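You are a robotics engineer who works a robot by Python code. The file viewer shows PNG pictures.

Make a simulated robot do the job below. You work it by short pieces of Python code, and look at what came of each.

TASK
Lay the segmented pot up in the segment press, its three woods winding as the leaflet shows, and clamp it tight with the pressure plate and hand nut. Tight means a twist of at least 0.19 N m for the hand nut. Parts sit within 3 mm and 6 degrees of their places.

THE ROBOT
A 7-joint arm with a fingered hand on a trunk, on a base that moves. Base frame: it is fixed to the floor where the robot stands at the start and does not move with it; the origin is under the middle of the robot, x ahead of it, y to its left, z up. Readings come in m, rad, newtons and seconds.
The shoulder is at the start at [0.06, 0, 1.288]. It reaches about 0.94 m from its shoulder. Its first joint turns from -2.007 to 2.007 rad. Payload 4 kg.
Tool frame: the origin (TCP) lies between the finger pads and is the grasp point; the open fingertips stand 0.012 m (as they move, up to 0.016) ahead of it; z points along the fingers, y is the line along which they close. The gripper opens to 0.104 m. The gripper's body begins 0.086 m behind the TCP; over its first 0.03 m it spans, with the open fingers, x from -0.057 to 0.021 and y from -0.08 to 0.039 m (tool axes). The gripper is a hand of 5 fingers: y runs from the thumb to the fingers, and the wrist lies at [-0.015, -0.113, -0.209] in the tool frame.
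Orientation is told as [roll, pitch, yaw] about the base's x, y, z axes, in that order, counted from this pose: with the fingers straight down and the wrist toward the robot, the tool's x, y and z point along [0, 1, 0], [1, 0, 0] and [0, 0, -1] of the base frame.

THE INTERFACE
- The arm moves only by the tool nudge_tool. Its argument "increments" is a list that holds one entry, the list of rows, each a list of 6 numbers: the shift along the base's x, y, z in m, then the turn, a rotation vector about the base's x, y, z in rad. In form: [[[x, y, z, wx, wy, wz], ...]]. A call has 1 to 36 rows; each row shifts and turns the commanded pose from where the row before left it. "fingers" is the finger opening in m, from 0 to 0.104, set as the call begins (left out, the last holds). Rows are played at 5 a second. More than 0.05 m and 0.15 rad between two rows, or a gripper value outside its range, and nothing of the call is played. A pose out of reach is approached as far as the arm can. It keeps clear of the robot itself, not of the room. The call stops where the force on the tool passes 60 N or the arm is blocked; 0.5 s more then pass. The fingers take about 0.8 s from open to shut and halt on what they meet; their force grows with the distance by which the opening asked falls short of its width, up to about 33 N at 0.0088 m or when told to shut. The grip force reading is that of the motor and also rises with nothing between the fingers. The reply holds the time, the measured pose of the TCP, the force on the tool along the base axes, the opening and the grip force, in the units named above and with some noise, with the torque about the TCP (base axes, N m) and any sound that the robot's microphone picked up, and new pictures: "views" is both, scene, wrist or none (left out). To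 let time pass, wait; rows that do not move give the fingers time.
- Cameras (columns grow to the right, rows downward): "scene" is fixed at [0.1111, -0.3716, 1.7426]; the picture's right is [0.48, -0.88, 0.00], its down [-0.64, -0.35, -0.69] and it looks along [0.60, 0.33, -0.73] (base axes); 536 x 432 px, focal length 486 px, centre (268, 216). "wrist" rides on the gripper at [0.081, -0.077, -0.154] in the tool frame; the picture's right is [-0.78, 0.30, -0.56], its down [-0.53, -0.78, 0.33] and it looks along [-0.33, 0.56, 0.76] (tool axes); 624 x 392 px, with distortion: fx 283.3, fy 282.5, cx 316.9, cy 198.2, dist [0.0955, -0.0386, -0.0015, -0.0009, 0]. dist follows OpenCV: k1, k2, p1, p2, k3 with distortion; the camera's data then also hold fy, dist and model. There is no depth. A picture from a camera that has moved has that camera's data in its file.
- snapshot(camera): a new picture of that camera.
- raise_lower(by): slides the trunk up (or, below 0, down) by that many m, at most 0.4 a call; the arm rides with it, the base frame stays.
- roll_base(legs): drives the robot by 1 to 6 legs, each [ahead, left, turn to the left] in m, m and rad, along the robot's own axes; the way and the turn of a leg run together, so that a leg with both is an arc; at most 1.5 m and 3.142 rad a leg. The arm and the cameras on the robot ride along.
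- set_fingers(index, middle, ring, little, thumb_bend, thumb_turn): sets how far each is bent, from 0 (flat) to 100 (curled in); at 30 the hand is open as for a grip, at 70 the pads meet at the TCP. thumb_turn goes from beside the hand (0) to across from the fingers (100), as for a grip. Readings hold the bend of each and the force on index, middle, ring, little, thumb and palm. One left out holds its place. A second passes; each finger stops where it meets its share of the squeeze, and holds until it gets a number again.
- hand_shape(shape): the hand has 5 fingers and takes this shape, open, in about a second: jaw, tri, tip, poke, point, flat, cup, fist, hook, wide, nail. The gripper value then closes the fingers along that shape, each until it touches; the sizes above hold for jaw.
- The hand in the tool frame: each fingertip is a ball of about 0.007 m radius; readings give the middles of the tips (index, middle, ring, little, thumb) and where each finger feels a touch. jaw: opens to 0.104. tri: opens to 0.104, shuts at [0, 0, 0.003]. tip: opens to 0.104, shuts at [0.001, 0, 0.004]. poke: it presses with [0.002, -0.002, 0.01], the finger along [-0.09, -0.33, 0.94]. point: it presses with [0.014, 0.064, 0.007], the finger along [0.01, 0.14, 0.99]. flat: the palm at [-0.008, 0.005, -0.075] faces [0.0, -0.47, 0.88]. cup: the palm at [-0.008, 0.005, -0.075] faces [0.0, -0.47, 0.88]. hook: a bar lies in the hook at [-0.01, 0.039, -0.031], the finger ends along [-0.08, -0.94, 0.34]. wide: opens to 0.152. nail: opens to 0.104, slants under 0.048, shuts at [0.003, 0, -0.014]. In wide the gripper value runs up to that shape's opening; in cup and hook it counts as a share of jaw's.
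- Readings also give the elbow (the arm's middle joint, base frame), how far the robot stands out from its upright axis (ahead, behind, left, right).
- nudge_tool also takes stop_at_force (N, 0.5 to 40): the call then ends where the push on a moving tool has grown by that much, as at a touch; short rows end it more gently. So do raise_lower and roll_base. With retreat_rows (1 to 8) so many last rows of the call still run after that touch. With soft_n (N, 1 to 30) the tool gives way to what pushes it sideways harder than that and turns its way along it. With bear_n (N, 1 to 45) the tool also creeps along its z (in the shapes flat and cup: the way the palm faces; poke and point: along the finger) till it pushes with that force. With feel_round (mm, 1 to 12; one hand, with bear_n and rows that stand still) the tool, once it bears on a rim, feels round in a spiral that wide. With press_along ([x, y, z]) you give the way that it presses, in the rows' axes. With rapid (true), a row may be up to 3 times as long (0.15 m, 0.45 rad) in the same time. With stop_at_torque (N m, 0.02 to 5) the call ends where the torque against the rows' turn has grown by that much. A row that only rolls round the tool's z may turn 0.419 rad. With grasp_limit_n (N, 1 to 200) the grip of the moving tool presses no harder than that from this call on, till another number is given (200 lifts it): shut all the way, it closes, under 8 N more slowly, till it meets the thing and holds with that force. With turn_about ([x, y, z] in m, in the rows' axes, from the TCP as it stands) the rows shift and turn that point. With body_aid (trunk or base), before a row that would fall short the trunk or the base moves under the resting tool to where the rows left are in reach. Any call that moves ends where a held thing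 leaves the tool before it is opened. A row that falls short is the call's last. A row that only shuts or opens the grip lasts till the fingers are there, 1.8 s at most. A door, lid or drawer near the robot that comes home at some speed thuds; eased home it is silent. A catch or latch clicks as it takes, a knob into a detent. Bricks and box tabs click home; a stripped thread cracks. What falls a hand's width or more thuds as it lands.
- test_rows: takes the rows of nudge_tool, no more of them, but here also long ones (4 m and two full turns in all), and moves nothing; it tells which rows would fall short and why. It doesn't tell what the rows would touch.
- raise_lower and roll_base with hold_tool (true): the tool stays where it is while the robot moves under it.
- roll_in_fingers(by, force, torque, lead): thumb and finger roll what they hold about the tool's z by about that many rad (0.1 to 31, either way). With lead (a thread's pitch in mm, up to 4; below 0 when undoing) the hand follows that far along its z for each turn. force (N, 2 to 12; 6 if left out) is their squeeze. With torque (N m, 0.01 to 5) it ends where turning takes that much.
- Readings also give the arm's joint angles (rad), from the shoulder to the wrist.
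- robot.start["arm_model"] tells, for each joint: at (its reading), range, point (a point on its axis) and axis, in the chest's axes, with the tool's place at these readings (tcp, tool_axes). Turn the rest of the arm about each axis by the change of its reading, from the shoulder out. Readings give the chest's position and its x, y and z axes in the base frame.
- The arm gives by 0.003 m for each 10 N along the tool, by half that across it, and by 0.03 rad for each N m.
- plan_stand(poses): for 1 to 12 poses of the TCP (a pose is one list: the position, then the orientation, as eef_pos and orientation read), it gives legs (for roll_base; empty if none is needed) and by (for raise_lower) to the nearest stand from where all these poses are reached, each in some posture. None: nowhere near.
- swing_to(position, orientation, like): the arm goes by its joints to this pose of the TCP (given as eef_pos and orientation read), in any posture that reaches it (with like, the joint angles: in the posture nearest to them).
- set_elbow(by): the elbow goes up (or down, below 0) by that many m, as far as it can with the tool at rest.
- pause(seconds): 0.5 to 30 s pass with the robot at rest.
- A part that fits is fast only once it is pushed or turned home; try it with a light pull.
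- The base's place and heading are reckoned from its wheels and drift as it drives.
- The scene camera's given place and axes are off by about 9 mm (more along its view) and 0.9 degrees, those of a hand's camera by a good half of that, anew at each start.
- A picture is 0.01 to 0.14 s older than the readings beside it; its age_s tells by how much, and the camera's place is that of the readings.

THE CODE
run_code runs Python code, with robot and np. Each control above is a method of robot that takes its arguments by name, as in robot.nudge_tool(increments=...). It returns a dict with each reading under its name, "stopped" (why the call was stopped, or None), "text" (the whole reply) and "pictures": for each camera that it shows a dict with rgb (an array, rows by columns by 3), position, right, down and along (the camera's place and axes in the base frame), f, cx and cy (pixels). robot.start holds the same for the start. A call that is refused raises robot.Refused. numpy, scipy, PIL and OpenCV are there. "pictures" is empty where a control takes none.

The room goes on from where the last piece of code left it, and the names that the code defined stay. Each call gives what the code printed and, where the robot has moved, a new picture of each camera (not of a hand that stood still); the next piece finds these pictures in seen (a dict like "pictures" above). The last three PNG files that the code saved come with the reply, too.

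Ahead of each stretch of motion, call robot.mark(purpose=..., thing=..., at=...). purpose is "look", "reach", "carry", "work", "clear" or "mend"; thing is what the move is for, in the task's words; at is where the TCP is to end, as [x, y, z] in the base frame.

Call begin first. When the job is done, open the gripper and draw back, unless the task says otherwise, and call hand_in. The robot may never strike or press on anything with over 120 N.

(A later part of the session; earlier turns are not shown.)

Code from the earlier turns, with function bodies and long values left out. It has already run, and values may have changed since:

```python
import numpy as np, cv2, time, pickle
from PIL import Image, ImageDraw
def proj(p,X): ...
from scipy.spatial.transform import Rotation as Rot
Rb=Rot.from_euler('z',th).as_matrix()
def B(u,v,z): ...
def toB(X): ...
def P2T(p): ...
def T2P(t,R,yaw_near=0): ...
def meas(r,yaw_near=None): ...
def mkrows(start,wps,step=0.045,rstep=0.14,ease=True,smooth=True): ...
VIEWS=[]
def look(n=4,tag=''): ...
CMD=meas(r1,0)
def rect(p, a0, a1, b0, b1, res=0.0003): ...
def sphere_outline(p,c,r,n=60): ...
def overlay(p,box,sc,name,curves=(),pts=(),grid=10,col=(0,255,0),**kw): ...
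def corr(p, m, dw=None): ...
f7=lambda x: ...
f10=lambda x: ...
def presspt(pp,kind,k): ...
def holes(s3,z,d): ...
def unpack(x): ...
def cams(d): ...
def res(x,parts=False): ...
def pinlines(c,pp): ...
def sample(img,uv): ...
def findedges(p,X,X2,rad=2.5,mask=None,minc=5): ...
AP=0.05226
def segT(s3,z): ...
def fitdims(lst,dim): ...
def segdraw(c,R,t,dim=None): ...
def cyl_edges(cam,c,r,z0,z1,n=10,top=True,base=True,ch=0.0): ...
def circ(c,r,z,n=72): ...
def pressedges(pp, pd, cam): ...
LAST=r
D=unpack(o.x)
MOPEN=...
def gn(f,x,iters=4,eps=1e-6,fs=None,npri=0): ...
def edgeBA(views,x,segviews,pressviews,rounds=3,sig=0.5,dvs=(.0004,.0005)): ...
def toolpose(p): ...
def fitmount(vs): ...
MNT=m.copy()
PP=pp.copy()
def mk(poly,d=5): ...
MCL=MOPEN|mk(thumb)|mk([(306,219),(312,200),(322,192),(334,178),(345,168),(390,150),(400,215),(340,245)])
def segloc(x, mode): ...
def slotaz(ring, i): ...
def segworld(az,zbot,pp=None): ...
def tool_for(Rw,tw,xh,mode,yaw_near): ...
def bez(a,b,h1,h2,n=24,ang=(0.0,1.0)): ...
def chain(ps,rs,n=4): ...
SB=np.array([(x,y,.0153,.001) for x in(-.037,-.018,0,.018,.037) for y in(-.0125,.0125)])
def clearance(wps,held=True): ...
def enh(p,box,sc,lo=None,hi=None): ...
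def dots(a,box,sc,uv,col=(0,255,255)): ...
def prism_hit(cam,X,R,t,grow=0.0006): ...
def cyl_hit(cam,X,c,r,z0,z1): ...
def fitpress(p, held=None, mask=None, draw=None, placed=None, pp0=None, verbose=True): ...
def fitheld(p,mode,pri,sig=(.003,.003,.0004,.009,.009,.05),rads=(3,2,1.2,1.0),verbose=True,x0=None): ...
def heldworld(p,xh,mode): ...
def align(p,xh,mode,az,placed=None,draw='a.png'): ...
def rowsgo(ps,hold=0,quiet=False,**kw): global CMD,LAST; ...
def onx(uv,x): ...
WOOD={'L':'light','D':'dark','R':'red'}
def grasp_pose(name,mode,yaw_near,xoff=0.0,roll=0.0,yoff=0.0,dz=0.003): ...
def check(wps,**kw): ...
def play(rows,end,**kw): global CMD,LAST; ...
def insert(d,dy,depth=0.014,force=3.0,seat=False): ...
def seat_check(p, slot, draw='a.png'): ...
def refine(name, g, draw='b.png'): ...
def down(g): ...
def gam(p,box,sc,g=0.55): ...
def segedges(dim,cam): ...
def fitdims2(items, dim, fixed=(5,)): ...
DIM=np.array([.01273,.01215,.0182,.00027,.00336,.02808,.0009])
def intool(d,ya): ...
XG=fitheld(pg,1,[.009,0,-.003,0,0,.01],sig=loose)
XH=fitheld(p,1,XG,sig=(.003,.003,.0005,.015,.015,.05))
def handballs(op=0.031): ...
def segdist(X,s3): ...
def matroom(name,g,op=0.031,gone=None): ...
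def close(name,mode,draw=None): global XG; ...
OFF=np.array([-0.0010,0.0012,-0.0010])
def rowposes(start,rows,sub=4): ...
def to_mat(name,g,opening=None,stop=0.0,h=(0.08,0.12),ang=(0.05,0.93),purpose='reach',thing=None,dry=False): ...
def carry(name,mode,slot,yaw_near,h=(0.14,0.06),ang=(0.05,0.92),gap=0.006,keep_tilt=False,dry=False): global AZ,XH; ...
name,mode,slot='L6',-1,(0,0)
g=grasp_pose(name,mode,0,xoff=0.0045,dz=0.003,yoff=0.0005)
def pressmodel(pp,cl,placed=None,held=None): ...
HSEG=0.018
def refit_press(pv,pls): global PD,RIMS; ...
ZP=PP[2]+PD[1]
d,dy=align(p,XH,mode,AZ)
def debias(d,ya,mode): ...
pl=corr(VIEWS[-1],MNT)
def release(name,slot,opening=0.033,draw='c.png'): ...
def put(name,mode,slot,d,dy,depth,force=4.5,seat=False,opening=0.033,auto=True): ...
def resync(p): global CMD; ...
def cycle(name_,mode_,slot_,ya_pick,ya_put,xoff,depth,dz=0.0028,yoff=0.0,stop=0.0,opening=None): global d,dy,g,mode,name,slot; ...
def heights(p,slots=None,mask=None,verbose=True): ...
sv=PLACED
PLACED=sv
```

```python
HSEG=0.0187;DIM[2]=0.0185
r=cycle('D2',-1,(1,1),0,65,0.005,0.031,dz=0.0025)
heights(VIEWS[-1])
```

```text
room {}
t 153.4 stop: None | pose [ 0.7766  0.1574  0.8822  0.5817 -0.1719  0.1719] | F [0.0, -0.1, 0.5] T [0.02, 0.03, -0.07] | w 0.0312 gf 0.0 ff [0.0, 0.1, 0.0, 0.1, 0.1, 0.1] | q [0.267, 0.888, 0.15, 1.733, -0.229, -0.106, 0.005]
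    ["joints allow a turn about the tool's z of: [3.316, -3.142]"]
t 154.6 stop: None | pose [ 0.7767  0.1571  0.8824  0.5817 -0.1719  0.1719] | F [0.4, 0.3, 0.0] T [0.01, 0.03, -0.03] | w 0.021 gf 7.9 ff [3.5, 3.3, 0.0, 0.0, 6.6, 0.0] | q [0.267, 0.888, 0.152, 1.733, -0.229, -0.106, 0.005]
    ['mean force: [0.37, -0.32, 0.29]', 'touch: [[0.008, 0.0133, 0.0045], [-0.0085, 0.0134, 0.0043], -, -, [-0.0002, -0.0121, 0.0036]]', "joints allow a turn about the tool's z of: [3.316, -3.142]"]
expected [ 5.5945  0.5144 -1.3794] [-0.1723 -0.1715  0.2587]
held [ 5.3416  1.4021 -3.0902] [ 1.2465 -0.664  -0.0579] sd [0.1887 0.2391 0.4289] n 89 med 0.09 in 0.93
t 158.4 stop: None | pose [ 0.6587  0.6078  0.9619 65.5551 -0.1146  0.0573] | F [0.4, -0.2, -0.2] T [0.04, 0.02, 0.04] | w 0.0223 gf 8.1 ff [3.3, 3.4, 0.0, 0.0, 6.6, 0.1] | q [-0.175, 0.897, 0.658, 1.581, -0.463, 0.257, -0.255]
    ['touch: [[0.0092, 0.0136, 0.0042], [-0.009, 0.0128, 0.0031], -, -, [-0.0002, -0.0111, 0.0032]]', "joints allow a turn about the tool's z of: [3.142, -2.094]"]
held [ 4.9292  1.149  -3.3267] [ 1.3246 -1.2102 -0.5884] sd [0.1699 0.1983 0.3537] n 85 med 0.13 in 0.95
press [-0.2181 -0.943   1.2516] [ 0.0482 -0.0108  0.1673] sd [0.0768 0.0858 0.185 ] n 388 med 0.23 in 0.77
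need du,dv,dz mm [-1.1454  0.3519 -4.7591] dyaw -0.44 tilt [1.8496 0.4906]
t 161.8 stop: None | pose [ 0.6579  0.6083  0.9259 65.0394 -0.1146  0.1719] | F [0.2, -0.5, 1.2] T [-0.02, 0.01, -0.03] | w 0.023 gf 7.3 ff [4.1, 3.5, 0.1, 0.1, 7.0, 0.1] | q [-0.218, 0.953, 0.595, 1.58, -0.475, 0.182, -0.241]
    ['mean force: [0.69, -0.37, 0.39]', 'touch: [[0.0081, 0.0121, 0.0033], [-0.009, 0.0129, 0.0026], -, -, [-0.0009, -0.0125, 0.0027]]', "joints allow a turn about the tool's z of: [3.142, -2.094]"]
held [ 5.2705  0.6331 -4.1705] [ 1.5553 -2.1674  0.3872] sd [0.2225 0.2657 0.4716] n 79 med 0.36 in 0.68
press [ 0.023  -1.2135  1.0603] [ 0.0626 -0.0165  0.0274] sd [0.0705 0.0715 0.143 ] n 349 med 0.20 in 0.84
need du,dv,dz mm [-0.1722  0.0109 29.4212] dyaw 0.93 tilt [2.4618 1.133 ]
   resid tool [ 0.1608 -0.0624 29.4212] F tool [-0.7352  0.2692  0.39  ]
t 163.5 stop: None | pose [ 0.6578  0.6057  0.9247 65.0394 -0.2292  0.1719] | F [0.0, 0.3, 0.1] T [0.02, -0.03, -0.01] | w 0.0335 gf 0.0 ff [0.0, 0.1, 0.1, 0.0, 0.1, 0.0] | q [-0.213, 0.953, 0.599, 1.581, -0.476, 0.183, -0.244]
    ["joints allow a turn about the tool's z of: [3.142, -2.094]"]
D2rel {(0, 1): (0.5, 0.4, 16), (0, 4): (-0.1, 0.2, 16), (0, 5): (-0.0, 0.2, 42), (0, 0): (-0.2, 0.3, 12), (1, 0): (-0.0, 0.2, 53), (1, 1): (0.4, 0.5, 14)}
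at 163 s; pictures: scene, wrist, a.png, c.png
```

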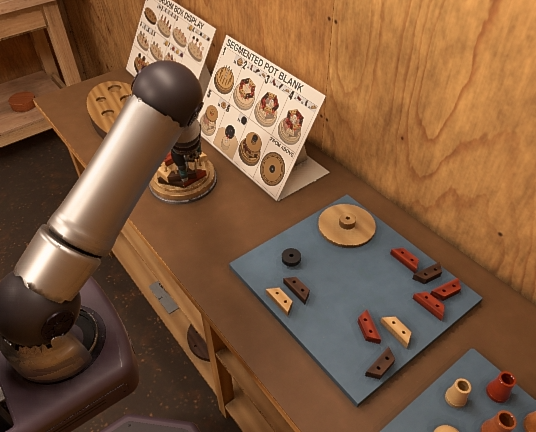

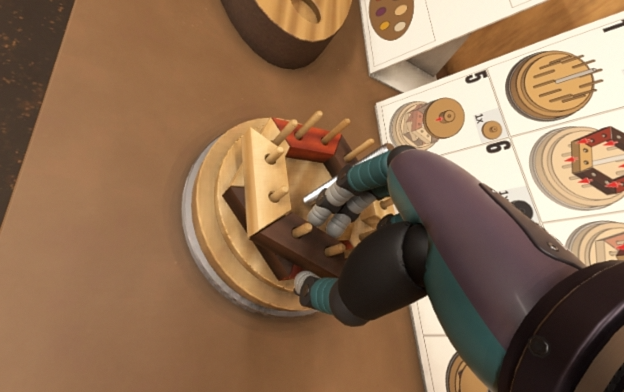

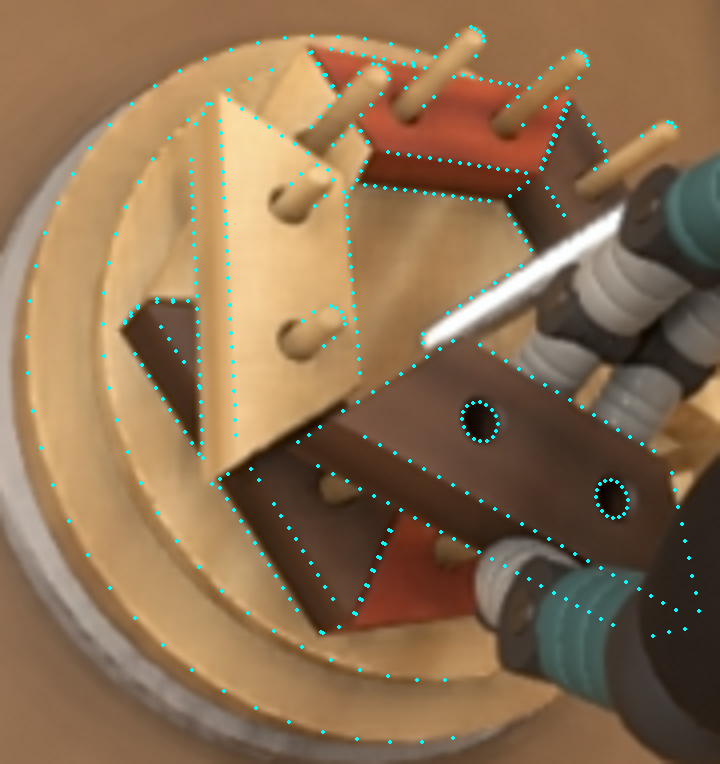

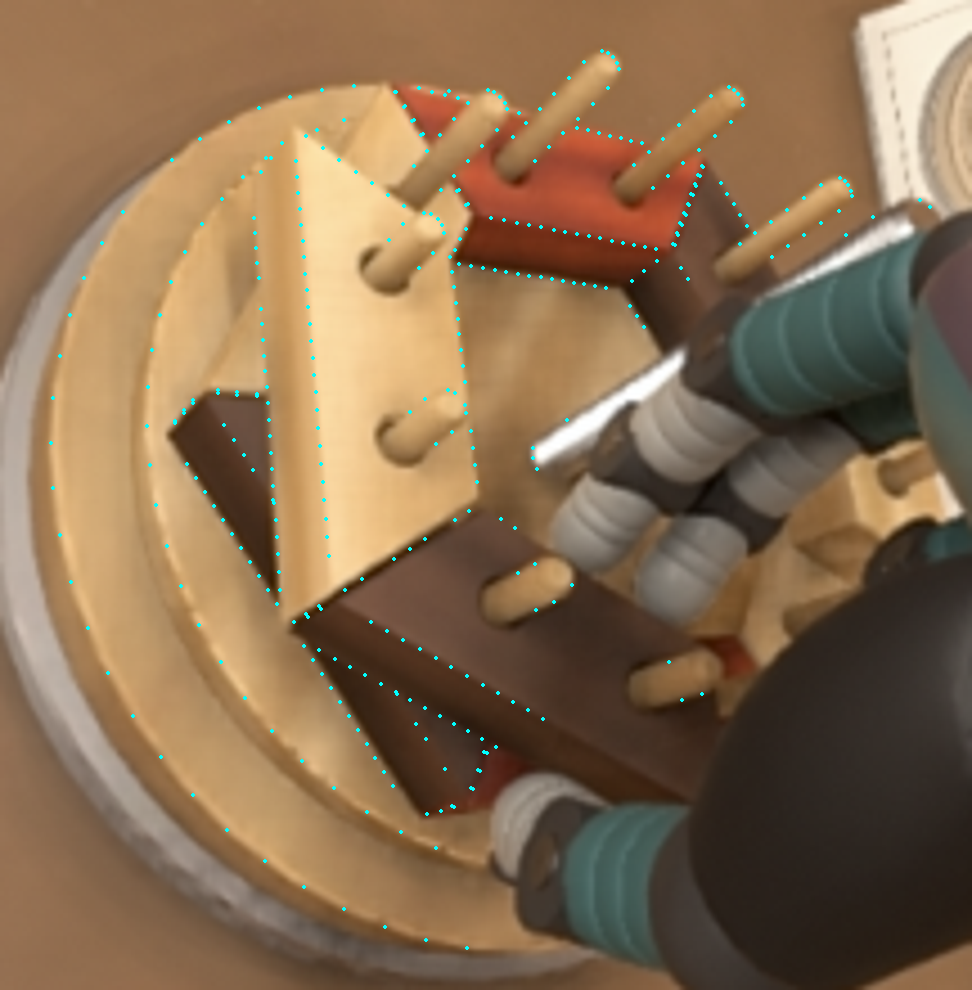

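```python
r=cycle('D6',1,(1,4),97,65,0.002,0.0125,dz=0.0025)
heights(VIEWS[-1])
```

```text
room {}
t 169.1 stop: None | pose [ 0.6948 -0.0763  0.8837 98.1564  0.3438  0.    ] | F [0.3, 0.4, -0.2] T [-0.02, 0.02, 0.02] | w 0.0335 gf 0.1 ff [0.1, 0.1, 0.0, 0.0, 0.0, 0.0] | q [1.016, 1.538, 1.129, 0.784, -0.644, 1.597, -2.089]
    ["joints allow a turn about the tool's z of: [5.411, -1.047]"]
t 170.8 stop: None | pose [ 0.6947 -0.0762  0.8837 98.0418  0.3438  0.    ] | F [-0.3, -0.2, 0.8] T [0.03, -0.01, 0.0] | w 0.0223 gf 7.9 ff [3.6, 3.8, 0.0, 0.1, 7.4, 0.1] | q [1.016, 1.538, 1.129, 0.784, -0.644, 1.597, -2.089]
    ['mean force: [0.15, 0.11, 0.38]', 'touch: [[0.0075, 0.0124, 0.0037], [-0.0097, 0.012, 0.0041], -, -, [0.0001, -0.0127, 0.0031]]', "joints allow a turn about the tool's z of: [5.411, -1.047]"]
expected [ 1.9314  0.5927 -0.7411] [ 0.3438 -0.      0.0144]
held [ 3.397   0.2606 -2.3384] [0.6323 0.0009 2.2548] sd [0.182  0.2412 0.4277] n 85 med 0.12 in 0.91
t 176.7 stop: None | pose [ 0.7017  0.704   0.9646 68.0188 -0.      0.2865] | F [-0.1, 0.7, -1.2] T [0.03, 0.01, 0.02] | w 0.0223 gf 7.7 ff [3.5, 4.0, 0.0, 0.0, 7.6, 0.0] | q [-0.342, 1.124, 0.721, 1.15, -0.559, 0.471, -0.243]
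    ['touch: [[0.0079, 0.0127, 0.0036], [-0.0091, 0.012, 0.0046], -, -, [-0.0003, -0.013, 0.0033]]', "joints allow a turn about the tool's z of: [2.094, -1.047]"]
held [ 2.9383 -0.0053 -2.8617] [ 0.8787 -0.2347  1.7929] sd [0.1534 0.1878 0.3201] n 90 med 0.17 in 0.82
press [-0.1796 -1.5184  0.5809] [ 0.0592 -0.1436  0.155 ] sd [0.0573 0.0289 0.1458] n 367 med 0.29 in 0.73
need du,dv,dz mm [-2.0636  1.0092 -7.5561] dyaw -0.38 tilt [ 0.7894 -0.5317]
t 179.0 stop: stopped in row 9: the force on the tool changed by as much as was asked; the commanded pose now lies on the row's line, as far along as the tool got | pose [ 0.6996  0.7042  0.9514 67.5032 -0.      0.3438] | F [2.6, 1.0, -2.0] T [0.02, -0.04, -0.03] | w 0.0217 gf 7.7 ff [4.0, 4.9, 0.1, 0.0, 6.8, 0.0] | q [-0.354, 1.131, 0.696, 1.161, -0.56, 0.443, -0.223]
    ['touch: [[0.0076, 0.0125, 0.0035], [-0.0089, 0.0119, 0.0043], -, -, [-0.0002, -0.0135, 0.0028]]', "joints allow a turn about the tool's z of: [2.094, -1.047]", "stopped in row 9: the force on the tool changed by as much as was asked; the commanded pose now lies on the row's line, as far along as the tool got"]
held [ 3.2071 -0.079  -2.8817] [-0.0426 -2.7964  1.5615] sd [0.1667 0.2021 0.3455] n 89 med 0.16 in 0.81
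press [ 0.7159 -0.8371 -0.2062] [ 0.0702 -0.115   0.1517] sd [0.0575 0.0292 0.1366] n 331 med 0.30 in 0.69
need du,dv,dz mm [-0.2259 -0.0562  4.2503] dyaw -0.11 tilt [0.9231 2.2312]
   resid tool [ 0.1872 -0.1384  4.2503] F tool [-1.0869  2.5649 -2.    ]
NOT RELEASED
D6ins {(0, 3): (0.7, 0.4, 13), (0, 5): (-1.5, 0.5, 43), (0, 0): (0.1, 0.6, 18), (1, 3): (0.7, 0.3, 14), (1, 0): (-0.6, 0.9, 24)}
at 179 s; pictures: scene, wrist, a.png
```

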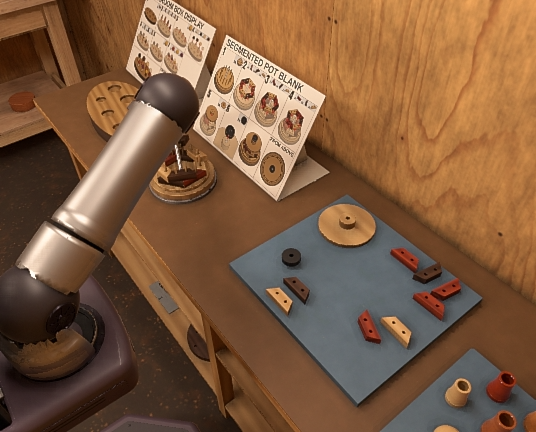

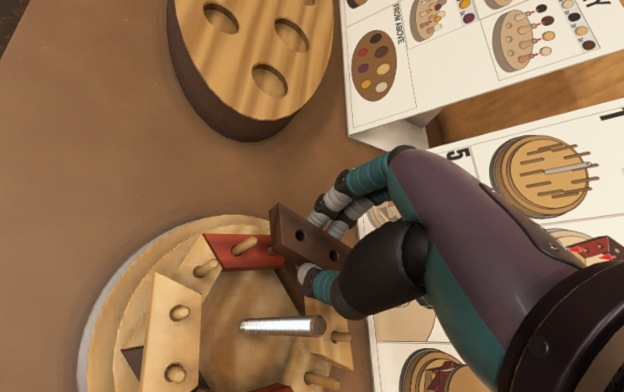

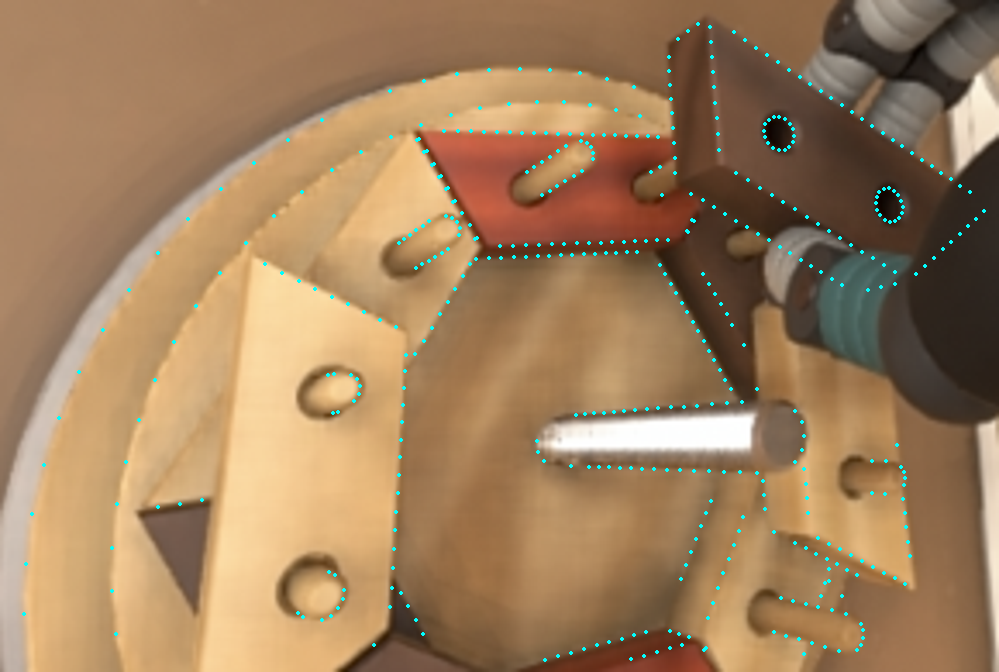

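```python
def relieve(F_tool,more,force=5):
    a=np.radians(CMD[3]);ex=np.array([-np.sin(a),np.cos(a),0,0,0,0]);ey=np.array([np.cos(a),np.sin(a),0,0,0,0])
    b0=CMD+(ex*F_tool[0]+ey*F_tool[1])*0.00035
    n=int(np.ceil(more/0.003));r=rowsgo([b0-[0,0,0.0005,0,0,0]]+[b0-[0,0,z,0,0,0] for z in np.linspace(0,more,n+1)[1:]],hold=2,stop_at_force=force)
    p=look(5,name+'ins');xh2=fitheld(p,mode,XH,sig=(.003,.003,.0006,.025,.025,.05));d2,_=align(p,xh2,mode,AZ,draw=None)
    F=toB(r.get('mean force',r['contact_force']));print('   resid tool',intool(d2,CMD[3]),'F tool',intool(F,CMD[3])/1000)
    if r['stopped']: resync(p)
    if d2[2]>0.008 and np.hypot(*d2[:2])<0.0017: return release(name,slot)
    print('NOT RELEASED')
r=relieve((-1.1,2.6),0.0075)
heights(VIEWS[-1])
```

```text
t 180.4 stop: None | pose [ 0.699   0.7051  0.9443 67.5032 -0.      0.3438] | F [1.9, -2.3, -0.2] T [0.02, 0.02, 0.02] | w 0.022 gf 8.1 ff [3.3, 4.5, 0.0, 0.0, 7.8, 0.0] | q [-0.36, 1.145, 0.693, 1.152, -0.562, 0.436, -0.227]
    ['mean force: [1.72, -1.01, 0.31]', 'touch: [[0.0071, 0.0118, 0.0025], [-0.0091, 0.0122, 0.0043], -, -, [-0.001, -0.0135, 0.0024]]', "joints allow a turn about the tool's z of: [2.094, -1.047]"]
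held [ 2.6127 -0.3324 -3.3662] [ 0.8316 -0.8798  0.8617] sd [0.1638 0.2037 0.3397] n 89 med 0.18 in 0.87
press [-1.0145 -1.4591 -0.2786] [ 0.0612 -0.0809  0.0426] sd [0.0574 0.0286 0.1504] n 313 med 0.30 in 0.74
need du,dv,dz mm [-0.3646 -0.2928 10.2521] dyaw -0.90 tilt [0.9908 0.0894]
   resid tool [ 0.2248 -0.41   10.2521] F tool [-1.9214  0.5356  0.31  ]
t 182.1 stop: None | pose [ 0.6992  0.7066  0.9454 67.5032 -0.      0.3438] | F [-0.8, -0.7, -0.2] T [-0.02, -0.01, 0.03] | w 0.0326 gf 0.0 ff [0.0, 0.0, 0.1, 0.0, 0.1, 0.0] | q [-0.363, 1.147, 0.693, 1.147, -0.562, 0.44, -0.225]
    ["joints allow a turn about the tool's z of: [2.094, -1.047]"]
D6rel {(0, 3): (0.6, 0.4, 13), (0, 5): (-2.0, 0.6, 31), (0, 0): (-0.6, 0.5, 18), (1, 3): (0.5, 0.3, 14), (1, 0): (-1.1, 0.8, 24), (1, 4): (-0.2, 0.4, 40)}
at 182 s; pictures: scene, wrist, c.png
```

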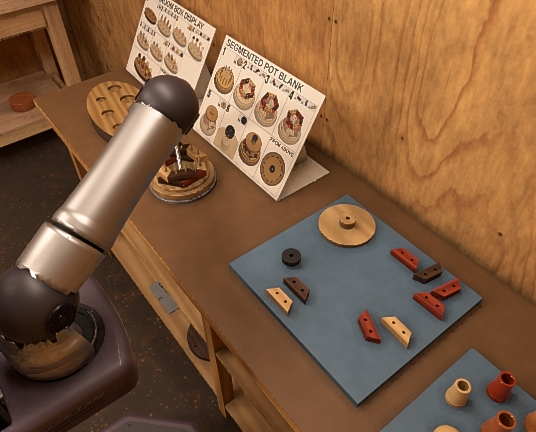

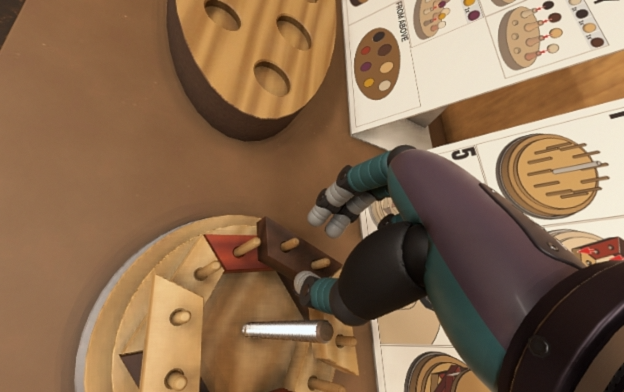

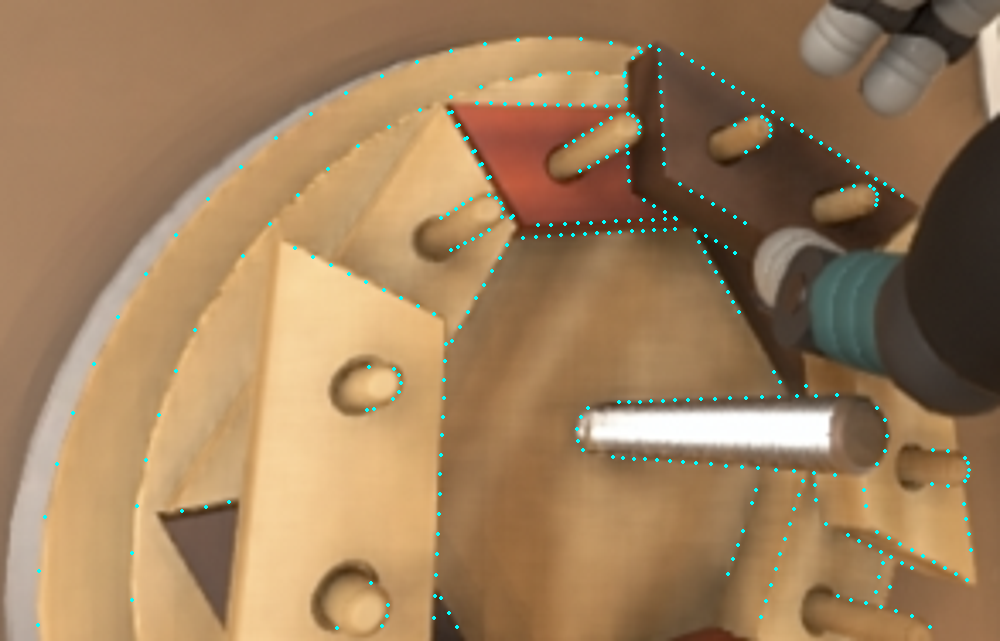

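```python
print('wall u',toB(D['tie'][0]))
def debias(d,ya,mode):
    a=np.radians(ya);ex=np.array([-np.sin(a),np.cos(a),0]);ey=np.array([np.cos(a),np.sin(a),0])
    e=d+(ex*0.0 if mode>0 else -ex*0.0004+ey*0.0005);e[:2]*=0.75;return e
put.__defaults__=(6.0,False,0.033,True)
r=cycle('R2',-1,(1,2),0,125,0.005,0.031,dz=0.0028)
heights(VIEWS[-1])
```

```text
wall u [1.0774 0.2592 1.0434]
room {}
t 187.8 stop: None | pose [ 0.9291  0.0692  0.8834  1.5557 -0.1719 -0.0573] | F [-0.1, 0.4, 0.2] T [0.02, -0.02, 0.01] | w 0.0326 gf 0.1 ff [0.0, 0.0, 0.0, 0.0, 0.1, 0.1] | q [0.45, 1.264, 0.428, 0.963, -0.372, 0.36, -0.168]
    ["joints allow a turn about the tool's z of: [1.571, -0.873]"]
t 189.5 stop: None | pose [ 0.9293  0.0694  0.8833  1.5557 -0.1719 -0.0573] | F [-0.1, 0.6, -0.2] T [0.01, 0.0, 0.04] | w 0.0222 gf 8.2 ff [3.6, 3.7, 0.1, 0.0, 7.4, 0.0] | q [0.449, 1.265, 0.428, 0.962, -0.372, 0.36, -0.168]
    ['mean force: [0.31, -0.36, -0.02]', 'touch: [[0.008, 0.0113, 0.0043], [-0.009, 0.0114, 0.0036], -, -, [-0.0002, -0.0138, 0.003]]', "joints allow a turn about the tool's z of: [1.571, -0.873]"]
expected [ 4.8446  1.92   -1.1052] [-0.1718  0.0577  0.2723]
held [ 4.4168 -0.3371 -2.6318] [ 0.2666 -0.1911  1.3522] sd [0.1915 0.2349 0.4235] n 83 med 0.10 in 0.95
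t 195.2 stop: None | pose [  0.7079   0.6202   0.9644 126.9762  -0.1146  -0.2865] | F [0.2, -0.7, 0.2] T [-0.03, -0.01, 0.01] | w 0.0198 gf 8.1 ff [3.4, 3.8, 0.0, 0.0, 7.0, 0.0] | q [-0.183, 1.414, 1.157, 0.764, -0.508, 1.302, -1.492]
    ['touch: [[0.0087, 0.0122, 0.0039], [-0.0094, 0.0109, 0.0039], -, -, [0.0003, -0.0133, 0.003]]', "joints allow a turn about the tool's z of: [3.665, -0.349]"]
held [ 5.0349 -0.1401 -2.6013] [ 0.2266 -0.419   1.5133] sd [0.1661 0.189  0.3481] n 82 med 0.11 in 0.93
press [ 0.7918 -0.9914 -0.1726] [-0.021   0.0235  0.0617] sd [0.0629 0.0986 0.2057] n 408 med 0.23 in 0.80
need du,dv,dz mm [ 2.0646 -0.9525 -7.7179] dyaw 0.26 tilt [-0.0814  0.6516]
t 198.5 stop: None | pose [  0.7104   0.6191   0.9262 127.5491  -0.1719  -0.0573] | F [1.8, 1.2, 1.4] T [-0.04, 0.02, -0.01] | w 0.0198 gf 8.2 ff [4.0, 4.5, 0.0, 0.0, 7.2, 0.0] | q [-0.195, 1.475, 1.134, 0.738, -0.515, 1.274, -1.539]
    ['mean force: [1.35, 1.52, 1.2]', 'touch: [[0.0096, 0.0118, 0.0033], [-0.0093, 0.0119, 0.0043], -, -, [0.0003, -0.0132, 0.0026]]', "joints allow a turn about the tool's z of: [3.665, -0.349]"]
held [ 4.3098 -0.1401 -2.7066] [ 0.1885 -0.6195  1.4792] sd [0.1968 0.2464 0.4366] n 79 med 0.19 in 0.73
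press [-0.2135 -1.6611  1.7776] [0.0793 0.0277 0.1412] sd [0.0504 0.0863 0.1473] n 374 med 0.25 in 0.81
need du,dv,dz mm [-0.0837 -0.5238 31.0342] dyaw -0.28 tilt [-0.1584  0.6994]
   resid tool [ 0.384  -0.366  31.0342] F tool [-1.6736  1.1541  1.2   ]
t 200.2 stop: None | pose [  0.7114   0.6181   0.9256 127.32    -0.1146   0.0573] | F [1.9, 0.2, 0.1] T [0.02, 0.04, -0.09] | w 0.0335 gf 0.0 ff [0.0, 1.6, 0.0, 0.0, 0.1, 0.0] | q [-0.199, 1.475, 1.133, 0.731, -0.515, 1.276, -1.539]
    ['touch: [-, [-0.0013, 0.0518, -0.033], -, -, -]', "joints allow a turn about the tool's z of: [3.665, -0.349]"]
R2rel {(0, 5): (-0.4, 0.3, 15), (0, 2): (-0.1, 0.4, 18), (0, 0): (-0.1, 0.2, 23), (1, 0): (0.5, 0.2, 52), (1, 1): (1.4, 0.3, 44), (1, 2): (0.1, 0.4, 22)}
at 200 s; pictures: scene, wrist, a.png, c.png
```

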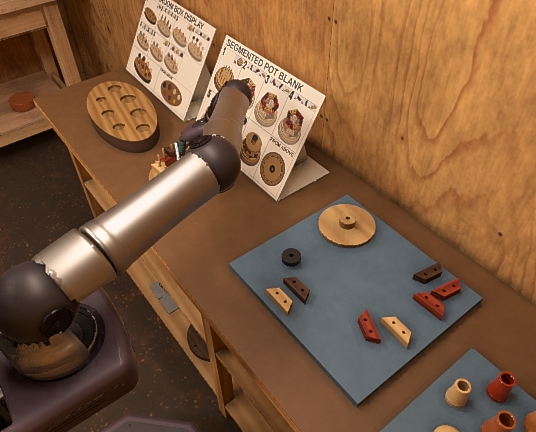

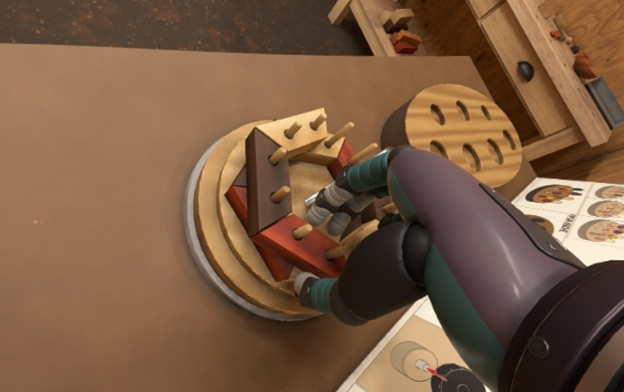

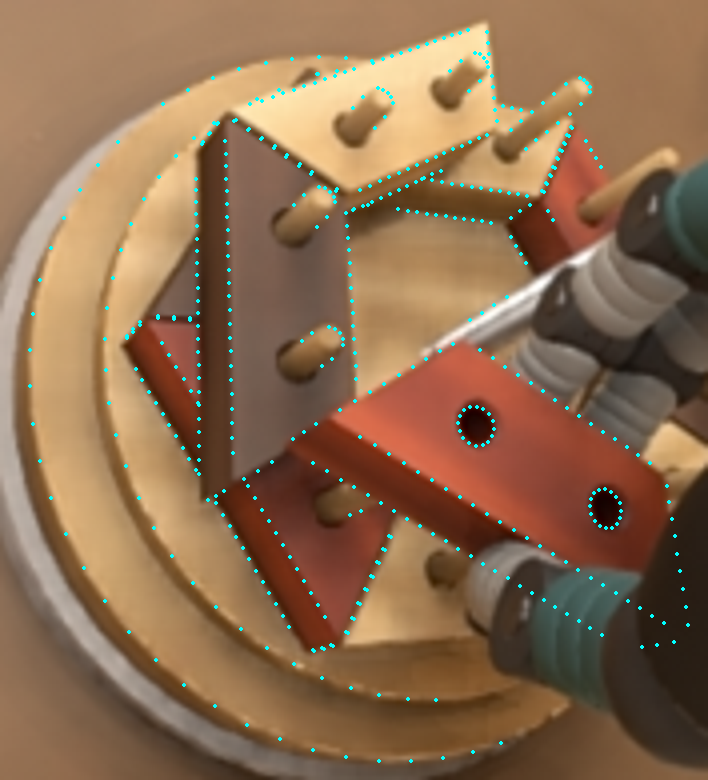

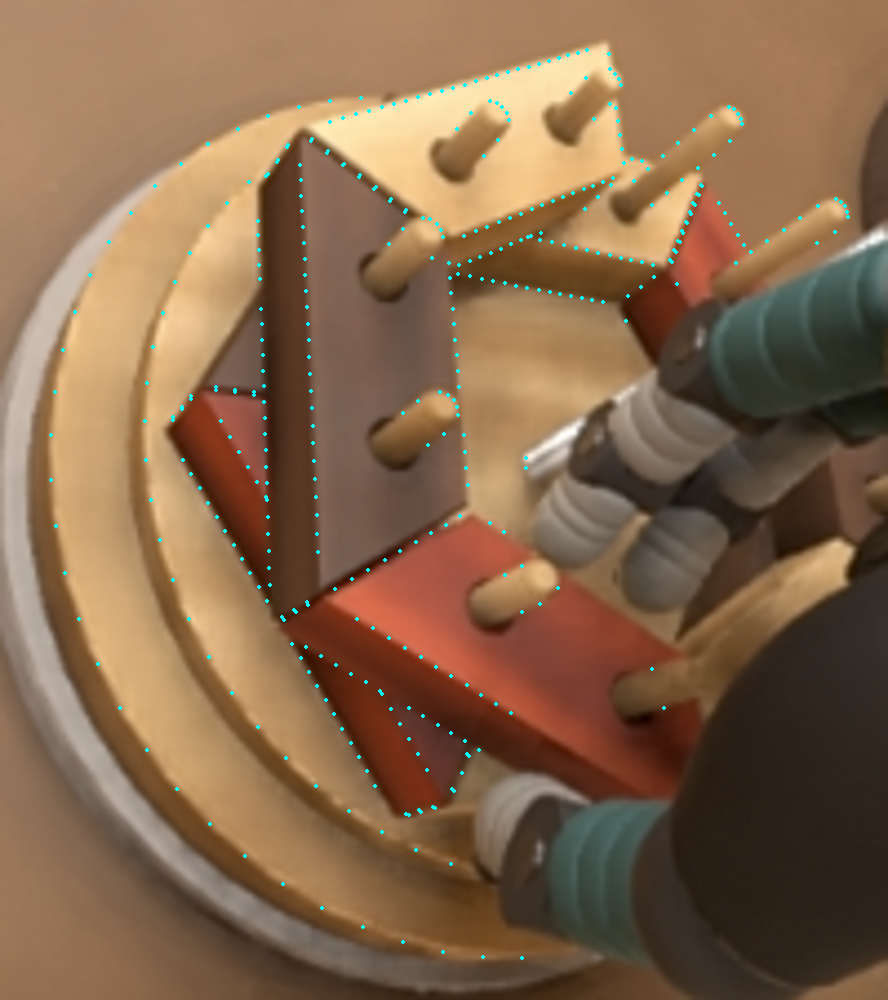

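```python
name,mode,slot='R3',-1,(1,5)
for ro in(12,15,18):
    g=grasp_pose(name,mode,-100,xoff=-0.002,roll=ro,dz=0.003);print(ro,g,matroom(name,g,0.033))
    to_mat(name,g,stop=0.028,dry=True,h=(0.08,0.10))
```

```text
12 [   0.9367   -0.0416    0.8827 -100.1891    0.       12.    ] {'D4': (5.9, 0)}
every row is in reach
fingertips at the last pose, as now bent (base frame): [[0.834, -0.435, 0.909], [0.819, -0.426, 0.907], [0.813, -0.385, 0.96], [0.803, -0.377, 0.964], [0.853, -0.39, 0.908]]
15 [   0.9367   -0.0416    0.8827 -100.1891    0.       15.    ] {'D4': (5.8, 0)}
every row is in reach
fingertips at the last pose, as now bent (base frame): [[0.834, -0.435, 0.91], [0.819, -0.426, 0.906], [0.811, -0.384, 0.958], [0.8, -0.375, 0.962], [0.853, -0.39, 0.908]]
18 [   0.9367   -0.0416    0.8827 -100.1891    0.       18.    ] {'D4': (5.8, 0)}
every row is in reach
fingertips at the last pose, as now bent (base frame): [[0.834, -0.435, 0.91], [0.819, -0.426, 0.906], [0.809, -0.382, 0.956], [0.798, -0.374, 0.959], [0.854, -0.39, 0.909]]
at 200 s; pictures: scene, wrist
```

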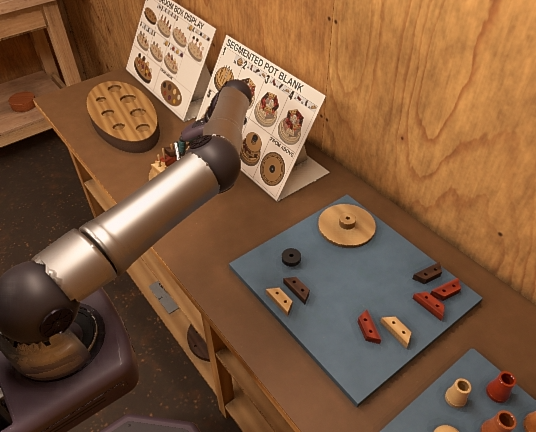

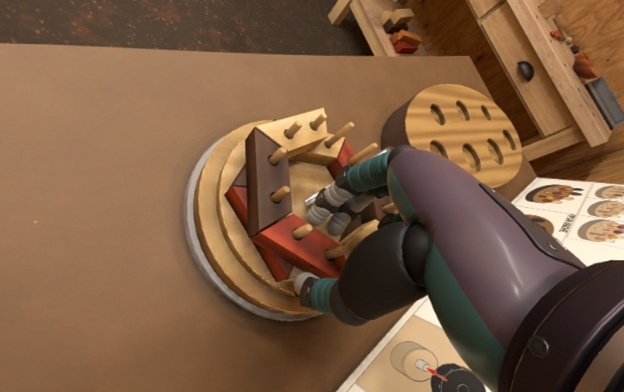

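```python
LF=toB(D['tie'][1]);print('leaflet corner',LF)
BIG=np.array([[.081,-.077,-.154,.035],[-.015,-.113,-.209,.06],[-.015,-.05,-.13,.05],[-.015,.02,-.07,.045],[0,0,0,.04],[-.009,.05,-.033,.012]])
def roomclear(ps):
    o=[]
    n=np.array([-np.cos(.5136),0,np.sin(.5136)]);up=np.array([np.sin(.5136),0,np.cos(.5136)])
    for p in ps:
        t,R=P2T(p);X=toB(BIG[:,:3]@R.T+t);Lq=X-LF
        a=np.clip(Lq@up,0,.295);b=np.clip(Lq[:,1],0,.9);near=np.outer(a,up)+np.outer(b,[0,1,0])
        o.append([(np.linalg.norm(Lq-near,axis=1)-BIG[:,3]).min(),(1.075-X[:,0]-BIG[:,3]).min()])
    return np.min(o,0)
_to_mat_src='''
def to_mat(name,g,opening=None,stop=0.0,h=(0.08,0.12),ang=(0.05,0.93),purpose='reach',thing=None,dry=False,side=0.0):
    a=np.radians(CMD[3]);first=CMD+[-np.sin(a)*side,np.cos(a)*side,0.014,0,0,0]
    pre=g+[0,0,max(stop,0.028),0,0,0]
    for zu in np.arange(0.02,0.12,0.008):
        up=first.copy();up[2]=max(first[2]+0.005,ZP+zu)
        wp=[up]+bez(up,pre,h[0],h[1],ang=ang)
        rows=mkrows(CMD,[first])[0]+mkrows(first,wp)[0]
        ps=[p for p in rowposes(CMD,rows) if np.linalg.norm((p-first)[:2])>0.002 or abs(p[3]-CMD[3])>1]
        if clearance(ps,False).min()>=7:break
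    else: raise RuntimeError('clearance')
    rc=roomclear(ps);assert rc.min()>0.015,rc
    if not stop:
        for dz in(0.012,0.009,0.005,0.002): rows.append([0,0,-dz,0,0,0])
    t=robot.test_rows(increments=[rows])['text']
    if dry: print(t,rc,len(rows));return
    if not t.startswith('every row is in reach'): print(t);raise RuntimeError('reach')
    robot.mark(purpose=purpose,thing=thing or WOOD[name[0]]+' segment',at=[float(x) for x in B(*g[:3])])
    return play(rows,pre if stop else g,**({} if opening is None else dict(fingers=opening)))
'''
exec(_to_mat_src)
g=grasp_pose(name,mode,-100,xoff=-0.002,roll=15,dz=0.003)
r=to_mat(name,g,stop=0.028,h=(0.08,0.10),side=-0.0015)
g=refine(name,g)
```

```text
leaflet corner [0.8309 0.4283 0.8508]
t 208.2 stop: None | pose [   0.9354   -0.0398    0.9105 -100.1443    0.1146   14.8969] | F [1.5, 0.8, 0.1] T [0.01, 0.02, 0.0] | w 0.0318 gf 0.0 ff [0.0, 0.0, 0.0, 0.1, 0.0, 0.0] | q [0.002, 1.494, -0.799, 0.499, 0.138, 1.03, 1.747]
    ["joints allow a turn about the tool's z of: [0.175, -2.618]"]
refine mm [-1.2168 -1.926  -0.6577] yaw -0.3397815926402359 n 66
at 208 s; pictures: scene, wrist, b.png
```

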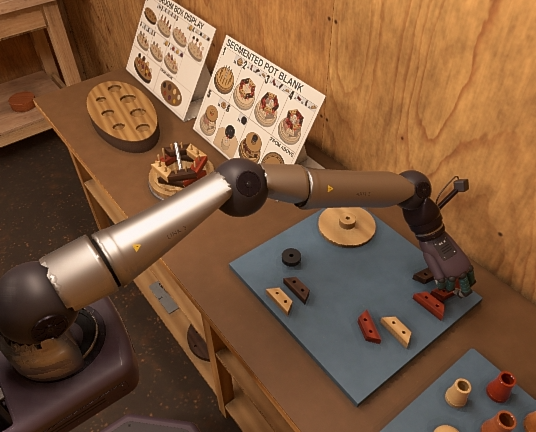

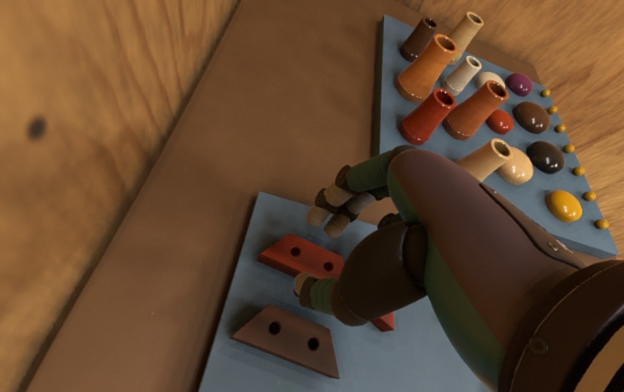

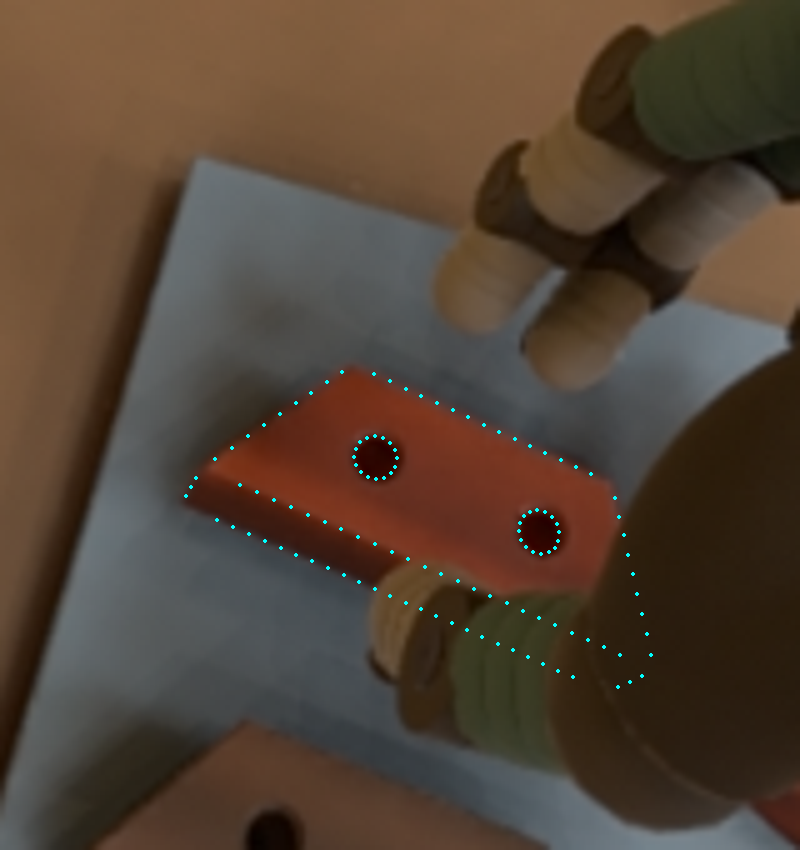

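```python
def carry(name,mode,slot,yaw_near,h=(0.14,0.06),ang=(0.05,0.92),gap=0.006,keep_tilt=False,dry=False):
    global AZ,XH
    AZ=slotaz(*slot);x0=XG.copy()
    if not keep_tilt: x0[3:5]=0
    tg=tool_for(*segworld(AZ,ZP+gap),x0,mode,yaw_near)
    tg[:3]-=OFF+[0,0.0005,0.0005];pre=tg+[0,0,0.012,0,0,0]
    for dh in np.arange(0,0.12,0.015):
        wp=[CMD+[0,0,.022,0,0,0]];wp+=bez(wp[0],pre,h[0]+dh*0.5,h[1]+dh,ang=ang)
        rows,_=mkrows(CMD,wp)
        ps=[p for p in rowposes(CMD,rows) if np.linalg.norm((p-tg)[:2])>0.003 or abs(p[3]-tg[3])>1.5]
        if clearance(ps).min()>=10:break
    else: raise RuntimeError('clearance')
    rc=roomclear(ps);assert rc.min()>0.015,rc
    rows+=[[0,0,-0.008,0,0,0],[0,0,-0.004,0,0,0]]
    t=robot.test_rows(increments=[rows])['text']
    if dry: print(t);return
    if not t.startswith('every row is in reach'): print(t);raise RuntimeError('reach')
    robot.mark(purpose='carry',thing='%s segment, ring %d'%(WOOD[name[0]],slot[0]+1),at=[float(x) for x in B(tg[0],tg[1],tg[2]-0.022)])
    r=play(rows,tg);p=look(8,name+'hover')
    XH=fitheld(p,mode,XG,sig=(.003,.003,.0005,.012,.012,.05));return align(p,XH,mode,AZ)
r=down(g);assert not r['stopped']
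r=close(name,mode,'b.png')
d,dy=carry(name,mode,slot,-54,keep_tilt=True)
```

```text
t 210.2 stop: None | pose [   0.9345   -0.0435    0.8827 -100.6027    0.3438   14.8969] | F [0.3, -0.4, 0.0] T [-0.01, -0.02, 0.01] | w 0.0318 gf 0.1 ff [0.0, 0.1, 0.1, 0.1, 0.1, 0.0] | q [0.023, 1.555, -0.799, 0.445, 0.134, 1.028, 1.782]
    ["joints allow a turn about the tool's z of: [0.175, -1.571]"]
t 211.9 stop: None | pose [   0.9343   -0.0436    0.8824 -100.6027    0.3438   14.8969] | F [0.0, 0.4, -0.4] T [0.03, 0.02, 0.01] | w 0.021 gf 8.0 ff [4.0, 3.1, 0.1, 0.0, 7.3, 0.1] | q [0.023, 1.555, -0.799, 0.447, 0.134, 1.028, 1.782]
    ['mean force: [0.14, -0.18, 0.4]', 'touch: [[0.0086, 0.0112, 0.004], [-0.008, 0.0115, 0.003], -, -, [0.0007, -0.0144, 0.0033]]', "joints allow a turn about the tool's z of: [0.175, -1.571]"]
expected [-0.0194 -2.2248 -2.0611] [  0.3956 -14.8956  -0.3665]
held [-1.8914 -0.7168 -3.2361] [  0.3911 -14.7118  -0.4458] sd [0.2521 0.298  0.5476] n 65 med 0.10 in 0.95
Traceback (most recent call last):
  File "code66", line 24, in <module>
    d,dy=carry(name,mode,slot,-54,keep_tilt=True)
         ~~~~~^^^^^^^^^^^^^^^^^^^^^^^^^^^^^^^^^^^
  File "code66", line 13, in carry
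    else: raise RuntimeError('clearance')
          ^^^^^^^^^^^^^^^^^^^^^^^^^^^^^^^
RuntimeError: clearance
at 212 s; pictures: scene, wrist, b.png
```

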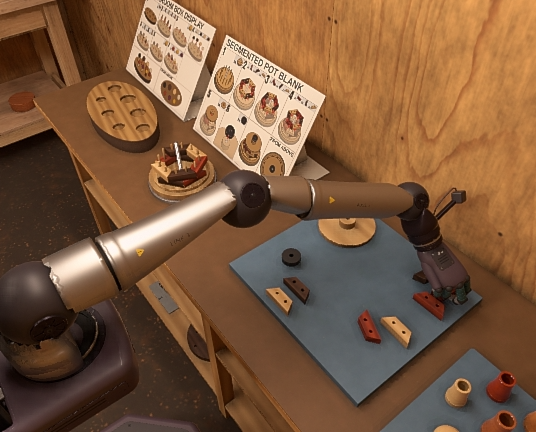

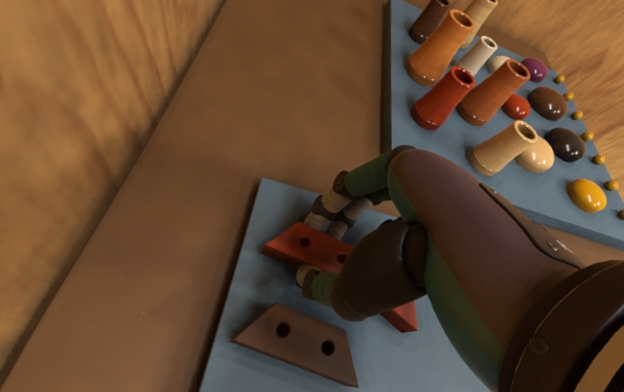

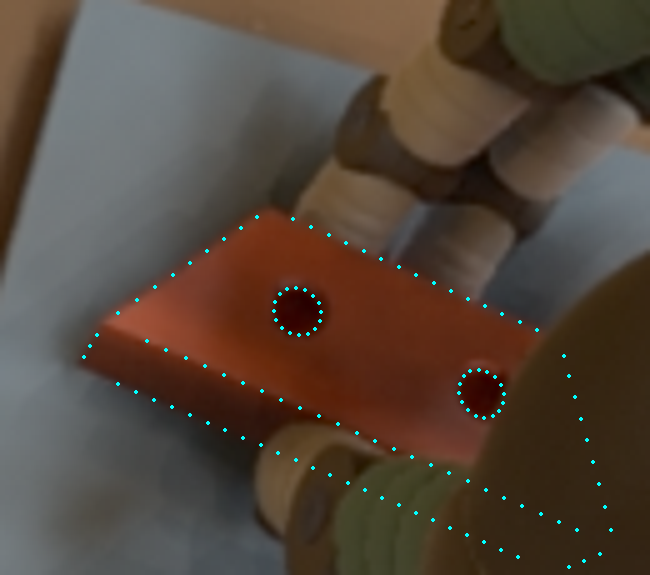

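```python
def setSB(x,mode):
    global SB
    R,t=segloc(x,mode);P=np.array([(a,b*(AP+a)*0.577,-DIM[2]) for a in(-.0125,.0125) for b in(-1,-.5,0,.5,1)]);SB=np.c_[P@R.T+t,np.full(len(P),.001)]
_carry=carry
def carry(name,mode,slot,*a,**k):
    setSB(XG,mode);return _carry(name,mode,slot,*a,**k)
setSB(XG,mode)
tg=tool_for(*segworld(slotaz(*slot),ZP+.006),XG,mode,-54);tg[:3]-=OFF;print(tg,clearance([tg+[0,0,z,0,0,0] for z in(.05,.04,.03,.02,.012,0)]),clearance([tg-[0,0,z,0,0,0] for z in(0,.005,.01,.015,.02,.025,.03,.035)],False))
d,dy=carry(name,mode,slot,-54,keep_tilt=True)
```

```text
[  0.6491   0.7016   0.9629 -54.8024   0.3299  14.7133] [25 17 11  7  4  2] [2 2 1 1 1 1 1 1]
Traceback (most recent call last):
  File "code67", line 10, in <module>
    d,dy=carry(name,mode,slot,-54,keep_tilt=True)
         ~~~~~^^^^^^^^^^^^^^^^^^^^^^^^^^^^^^^^^^^
  File "code67", line 7, in carry
    setSB(XG,mode);return _carry(name,mode,slot,*a,**k)
                          ~~~~~~^^^^^^^^^^^^^^^^^^^^^^^
  File "code66", line 13, in carry
    else: raise RuntimeError('clearance')
          ^^^^^^^^^^^^^^^^^^^^^^^^^^^^^^^
RuntimeError: clearance
at 212 s; pictures: none, as the robot has not moved
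```

```python
def carry(name,mode,slot,yaw_near,h=(0.14,0.06),ang=(0.05,0.92),gap=0.006,keep_tilt=False,dry=False):
    global AZ,XH
    setSB(XG,mode);AZ=slotaz(*slot);x0=XG.copy()
    if not keep_tilt: x0[3:5]=0
    tg=tool_for(*segworld(AZ,ZP+gap),x0,mode,yaw_near)
    tg[:3]-=OFF+[0,0.0005,0.0005]
    for hp,dh in((.012,0),(.012,.02),(.012,.04),(.028,.0),(.028,.02),(.028,.04),(.044,.02),(.044,.04)):
        pre=tg+[0,0,hp,0,0,0]
        wp=[CMD+[0,0,.022,0,0,0]];wp+=bez(wp[0],pre,h[0]+dh*0.5,h[1]+dh,ang=ang)
        rows,_=mkrows(CMD,wp)
        ps=[p for p in rowposes(CMD,rows) if np.linalg.norm((p-tg)[:2])>0.003 or abs(p[3]-tg[3])>1.5]
        if clearance(ps).min()>=10:break
    else: raise RuntimeError('clearance')
    rc=roomclear(ps);assert rc.min()>0.015,rc
    rows+=[[0,0,-0.016,0,0,0]]*int(round((hp-.012)/.016))+[[0,0,-0.008,0,0,0],[0,0,-0.004,0,0,0]]
    t=robot.test_rows(increments=[rows])['text']
    if dry: print(t);return
    if not t.startswith('every row is in reach'): print(t);raise RuntimeError('reach')
    robot.mark(purpose='carry',thing='%s segment, ring %d'%(WOOD[name[0]],slot[0]+1),at=[float(x) for x in B(tg[0],tg[1],tg[2]-0.022)])
    r=play(rows,tg);p=look(8,name+'hover')
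    XH=fitheld(p,mode,XG,sig=(.003,.003,.0005,.012,.012,.05));return align(p,XH,mode,AZ)
d,dy=carry(name,mode,slot,-54,keep_tilt=True)
```

```text
t 217.7 stop: None | pose [  0.6469   0.7012   0.962  -54.8233   0.4011  14.4385] | F [0.0, -0.2, -0.8] T [-0.01, -0.01, 0.01] | w 0.0186 gf 8.1 ff [3.5, 3.3, 0.0, 0.0, 6.9, 0.0] | q [-1.386, 1.229, -0.735, 0.958, -0.002, 1.154, 2.091]
    ['touch: [[0.0093, 0.0115, 0.0049], [-0.0084, 0.0115, 0.0041], -, -, [-0.0014, -0.0148, 0.003]]', "joints allow a turn about the tool's z of: [1.047, -4.363]"]
held [-1.8348 -0.7819 -3.1522] [  0.1691 -14.4024  -1.2755] sd [0.172  0.2012 0.3637] n 66 med 0.14 in 0.95
press [ 0.365  -1.3704  1.3212] [-0.0614 -0.0075  0.2809] sd [0.0963 0.1034 0.2567] n 347 med 0.26 in 0.81
need du,dv,dz mm [-0.0016 -0.4936 -5.7053] dyaw -0.37 tilt [0.2113 0.1331]
at 218 s; pictures: scene, wrist, a.png
```

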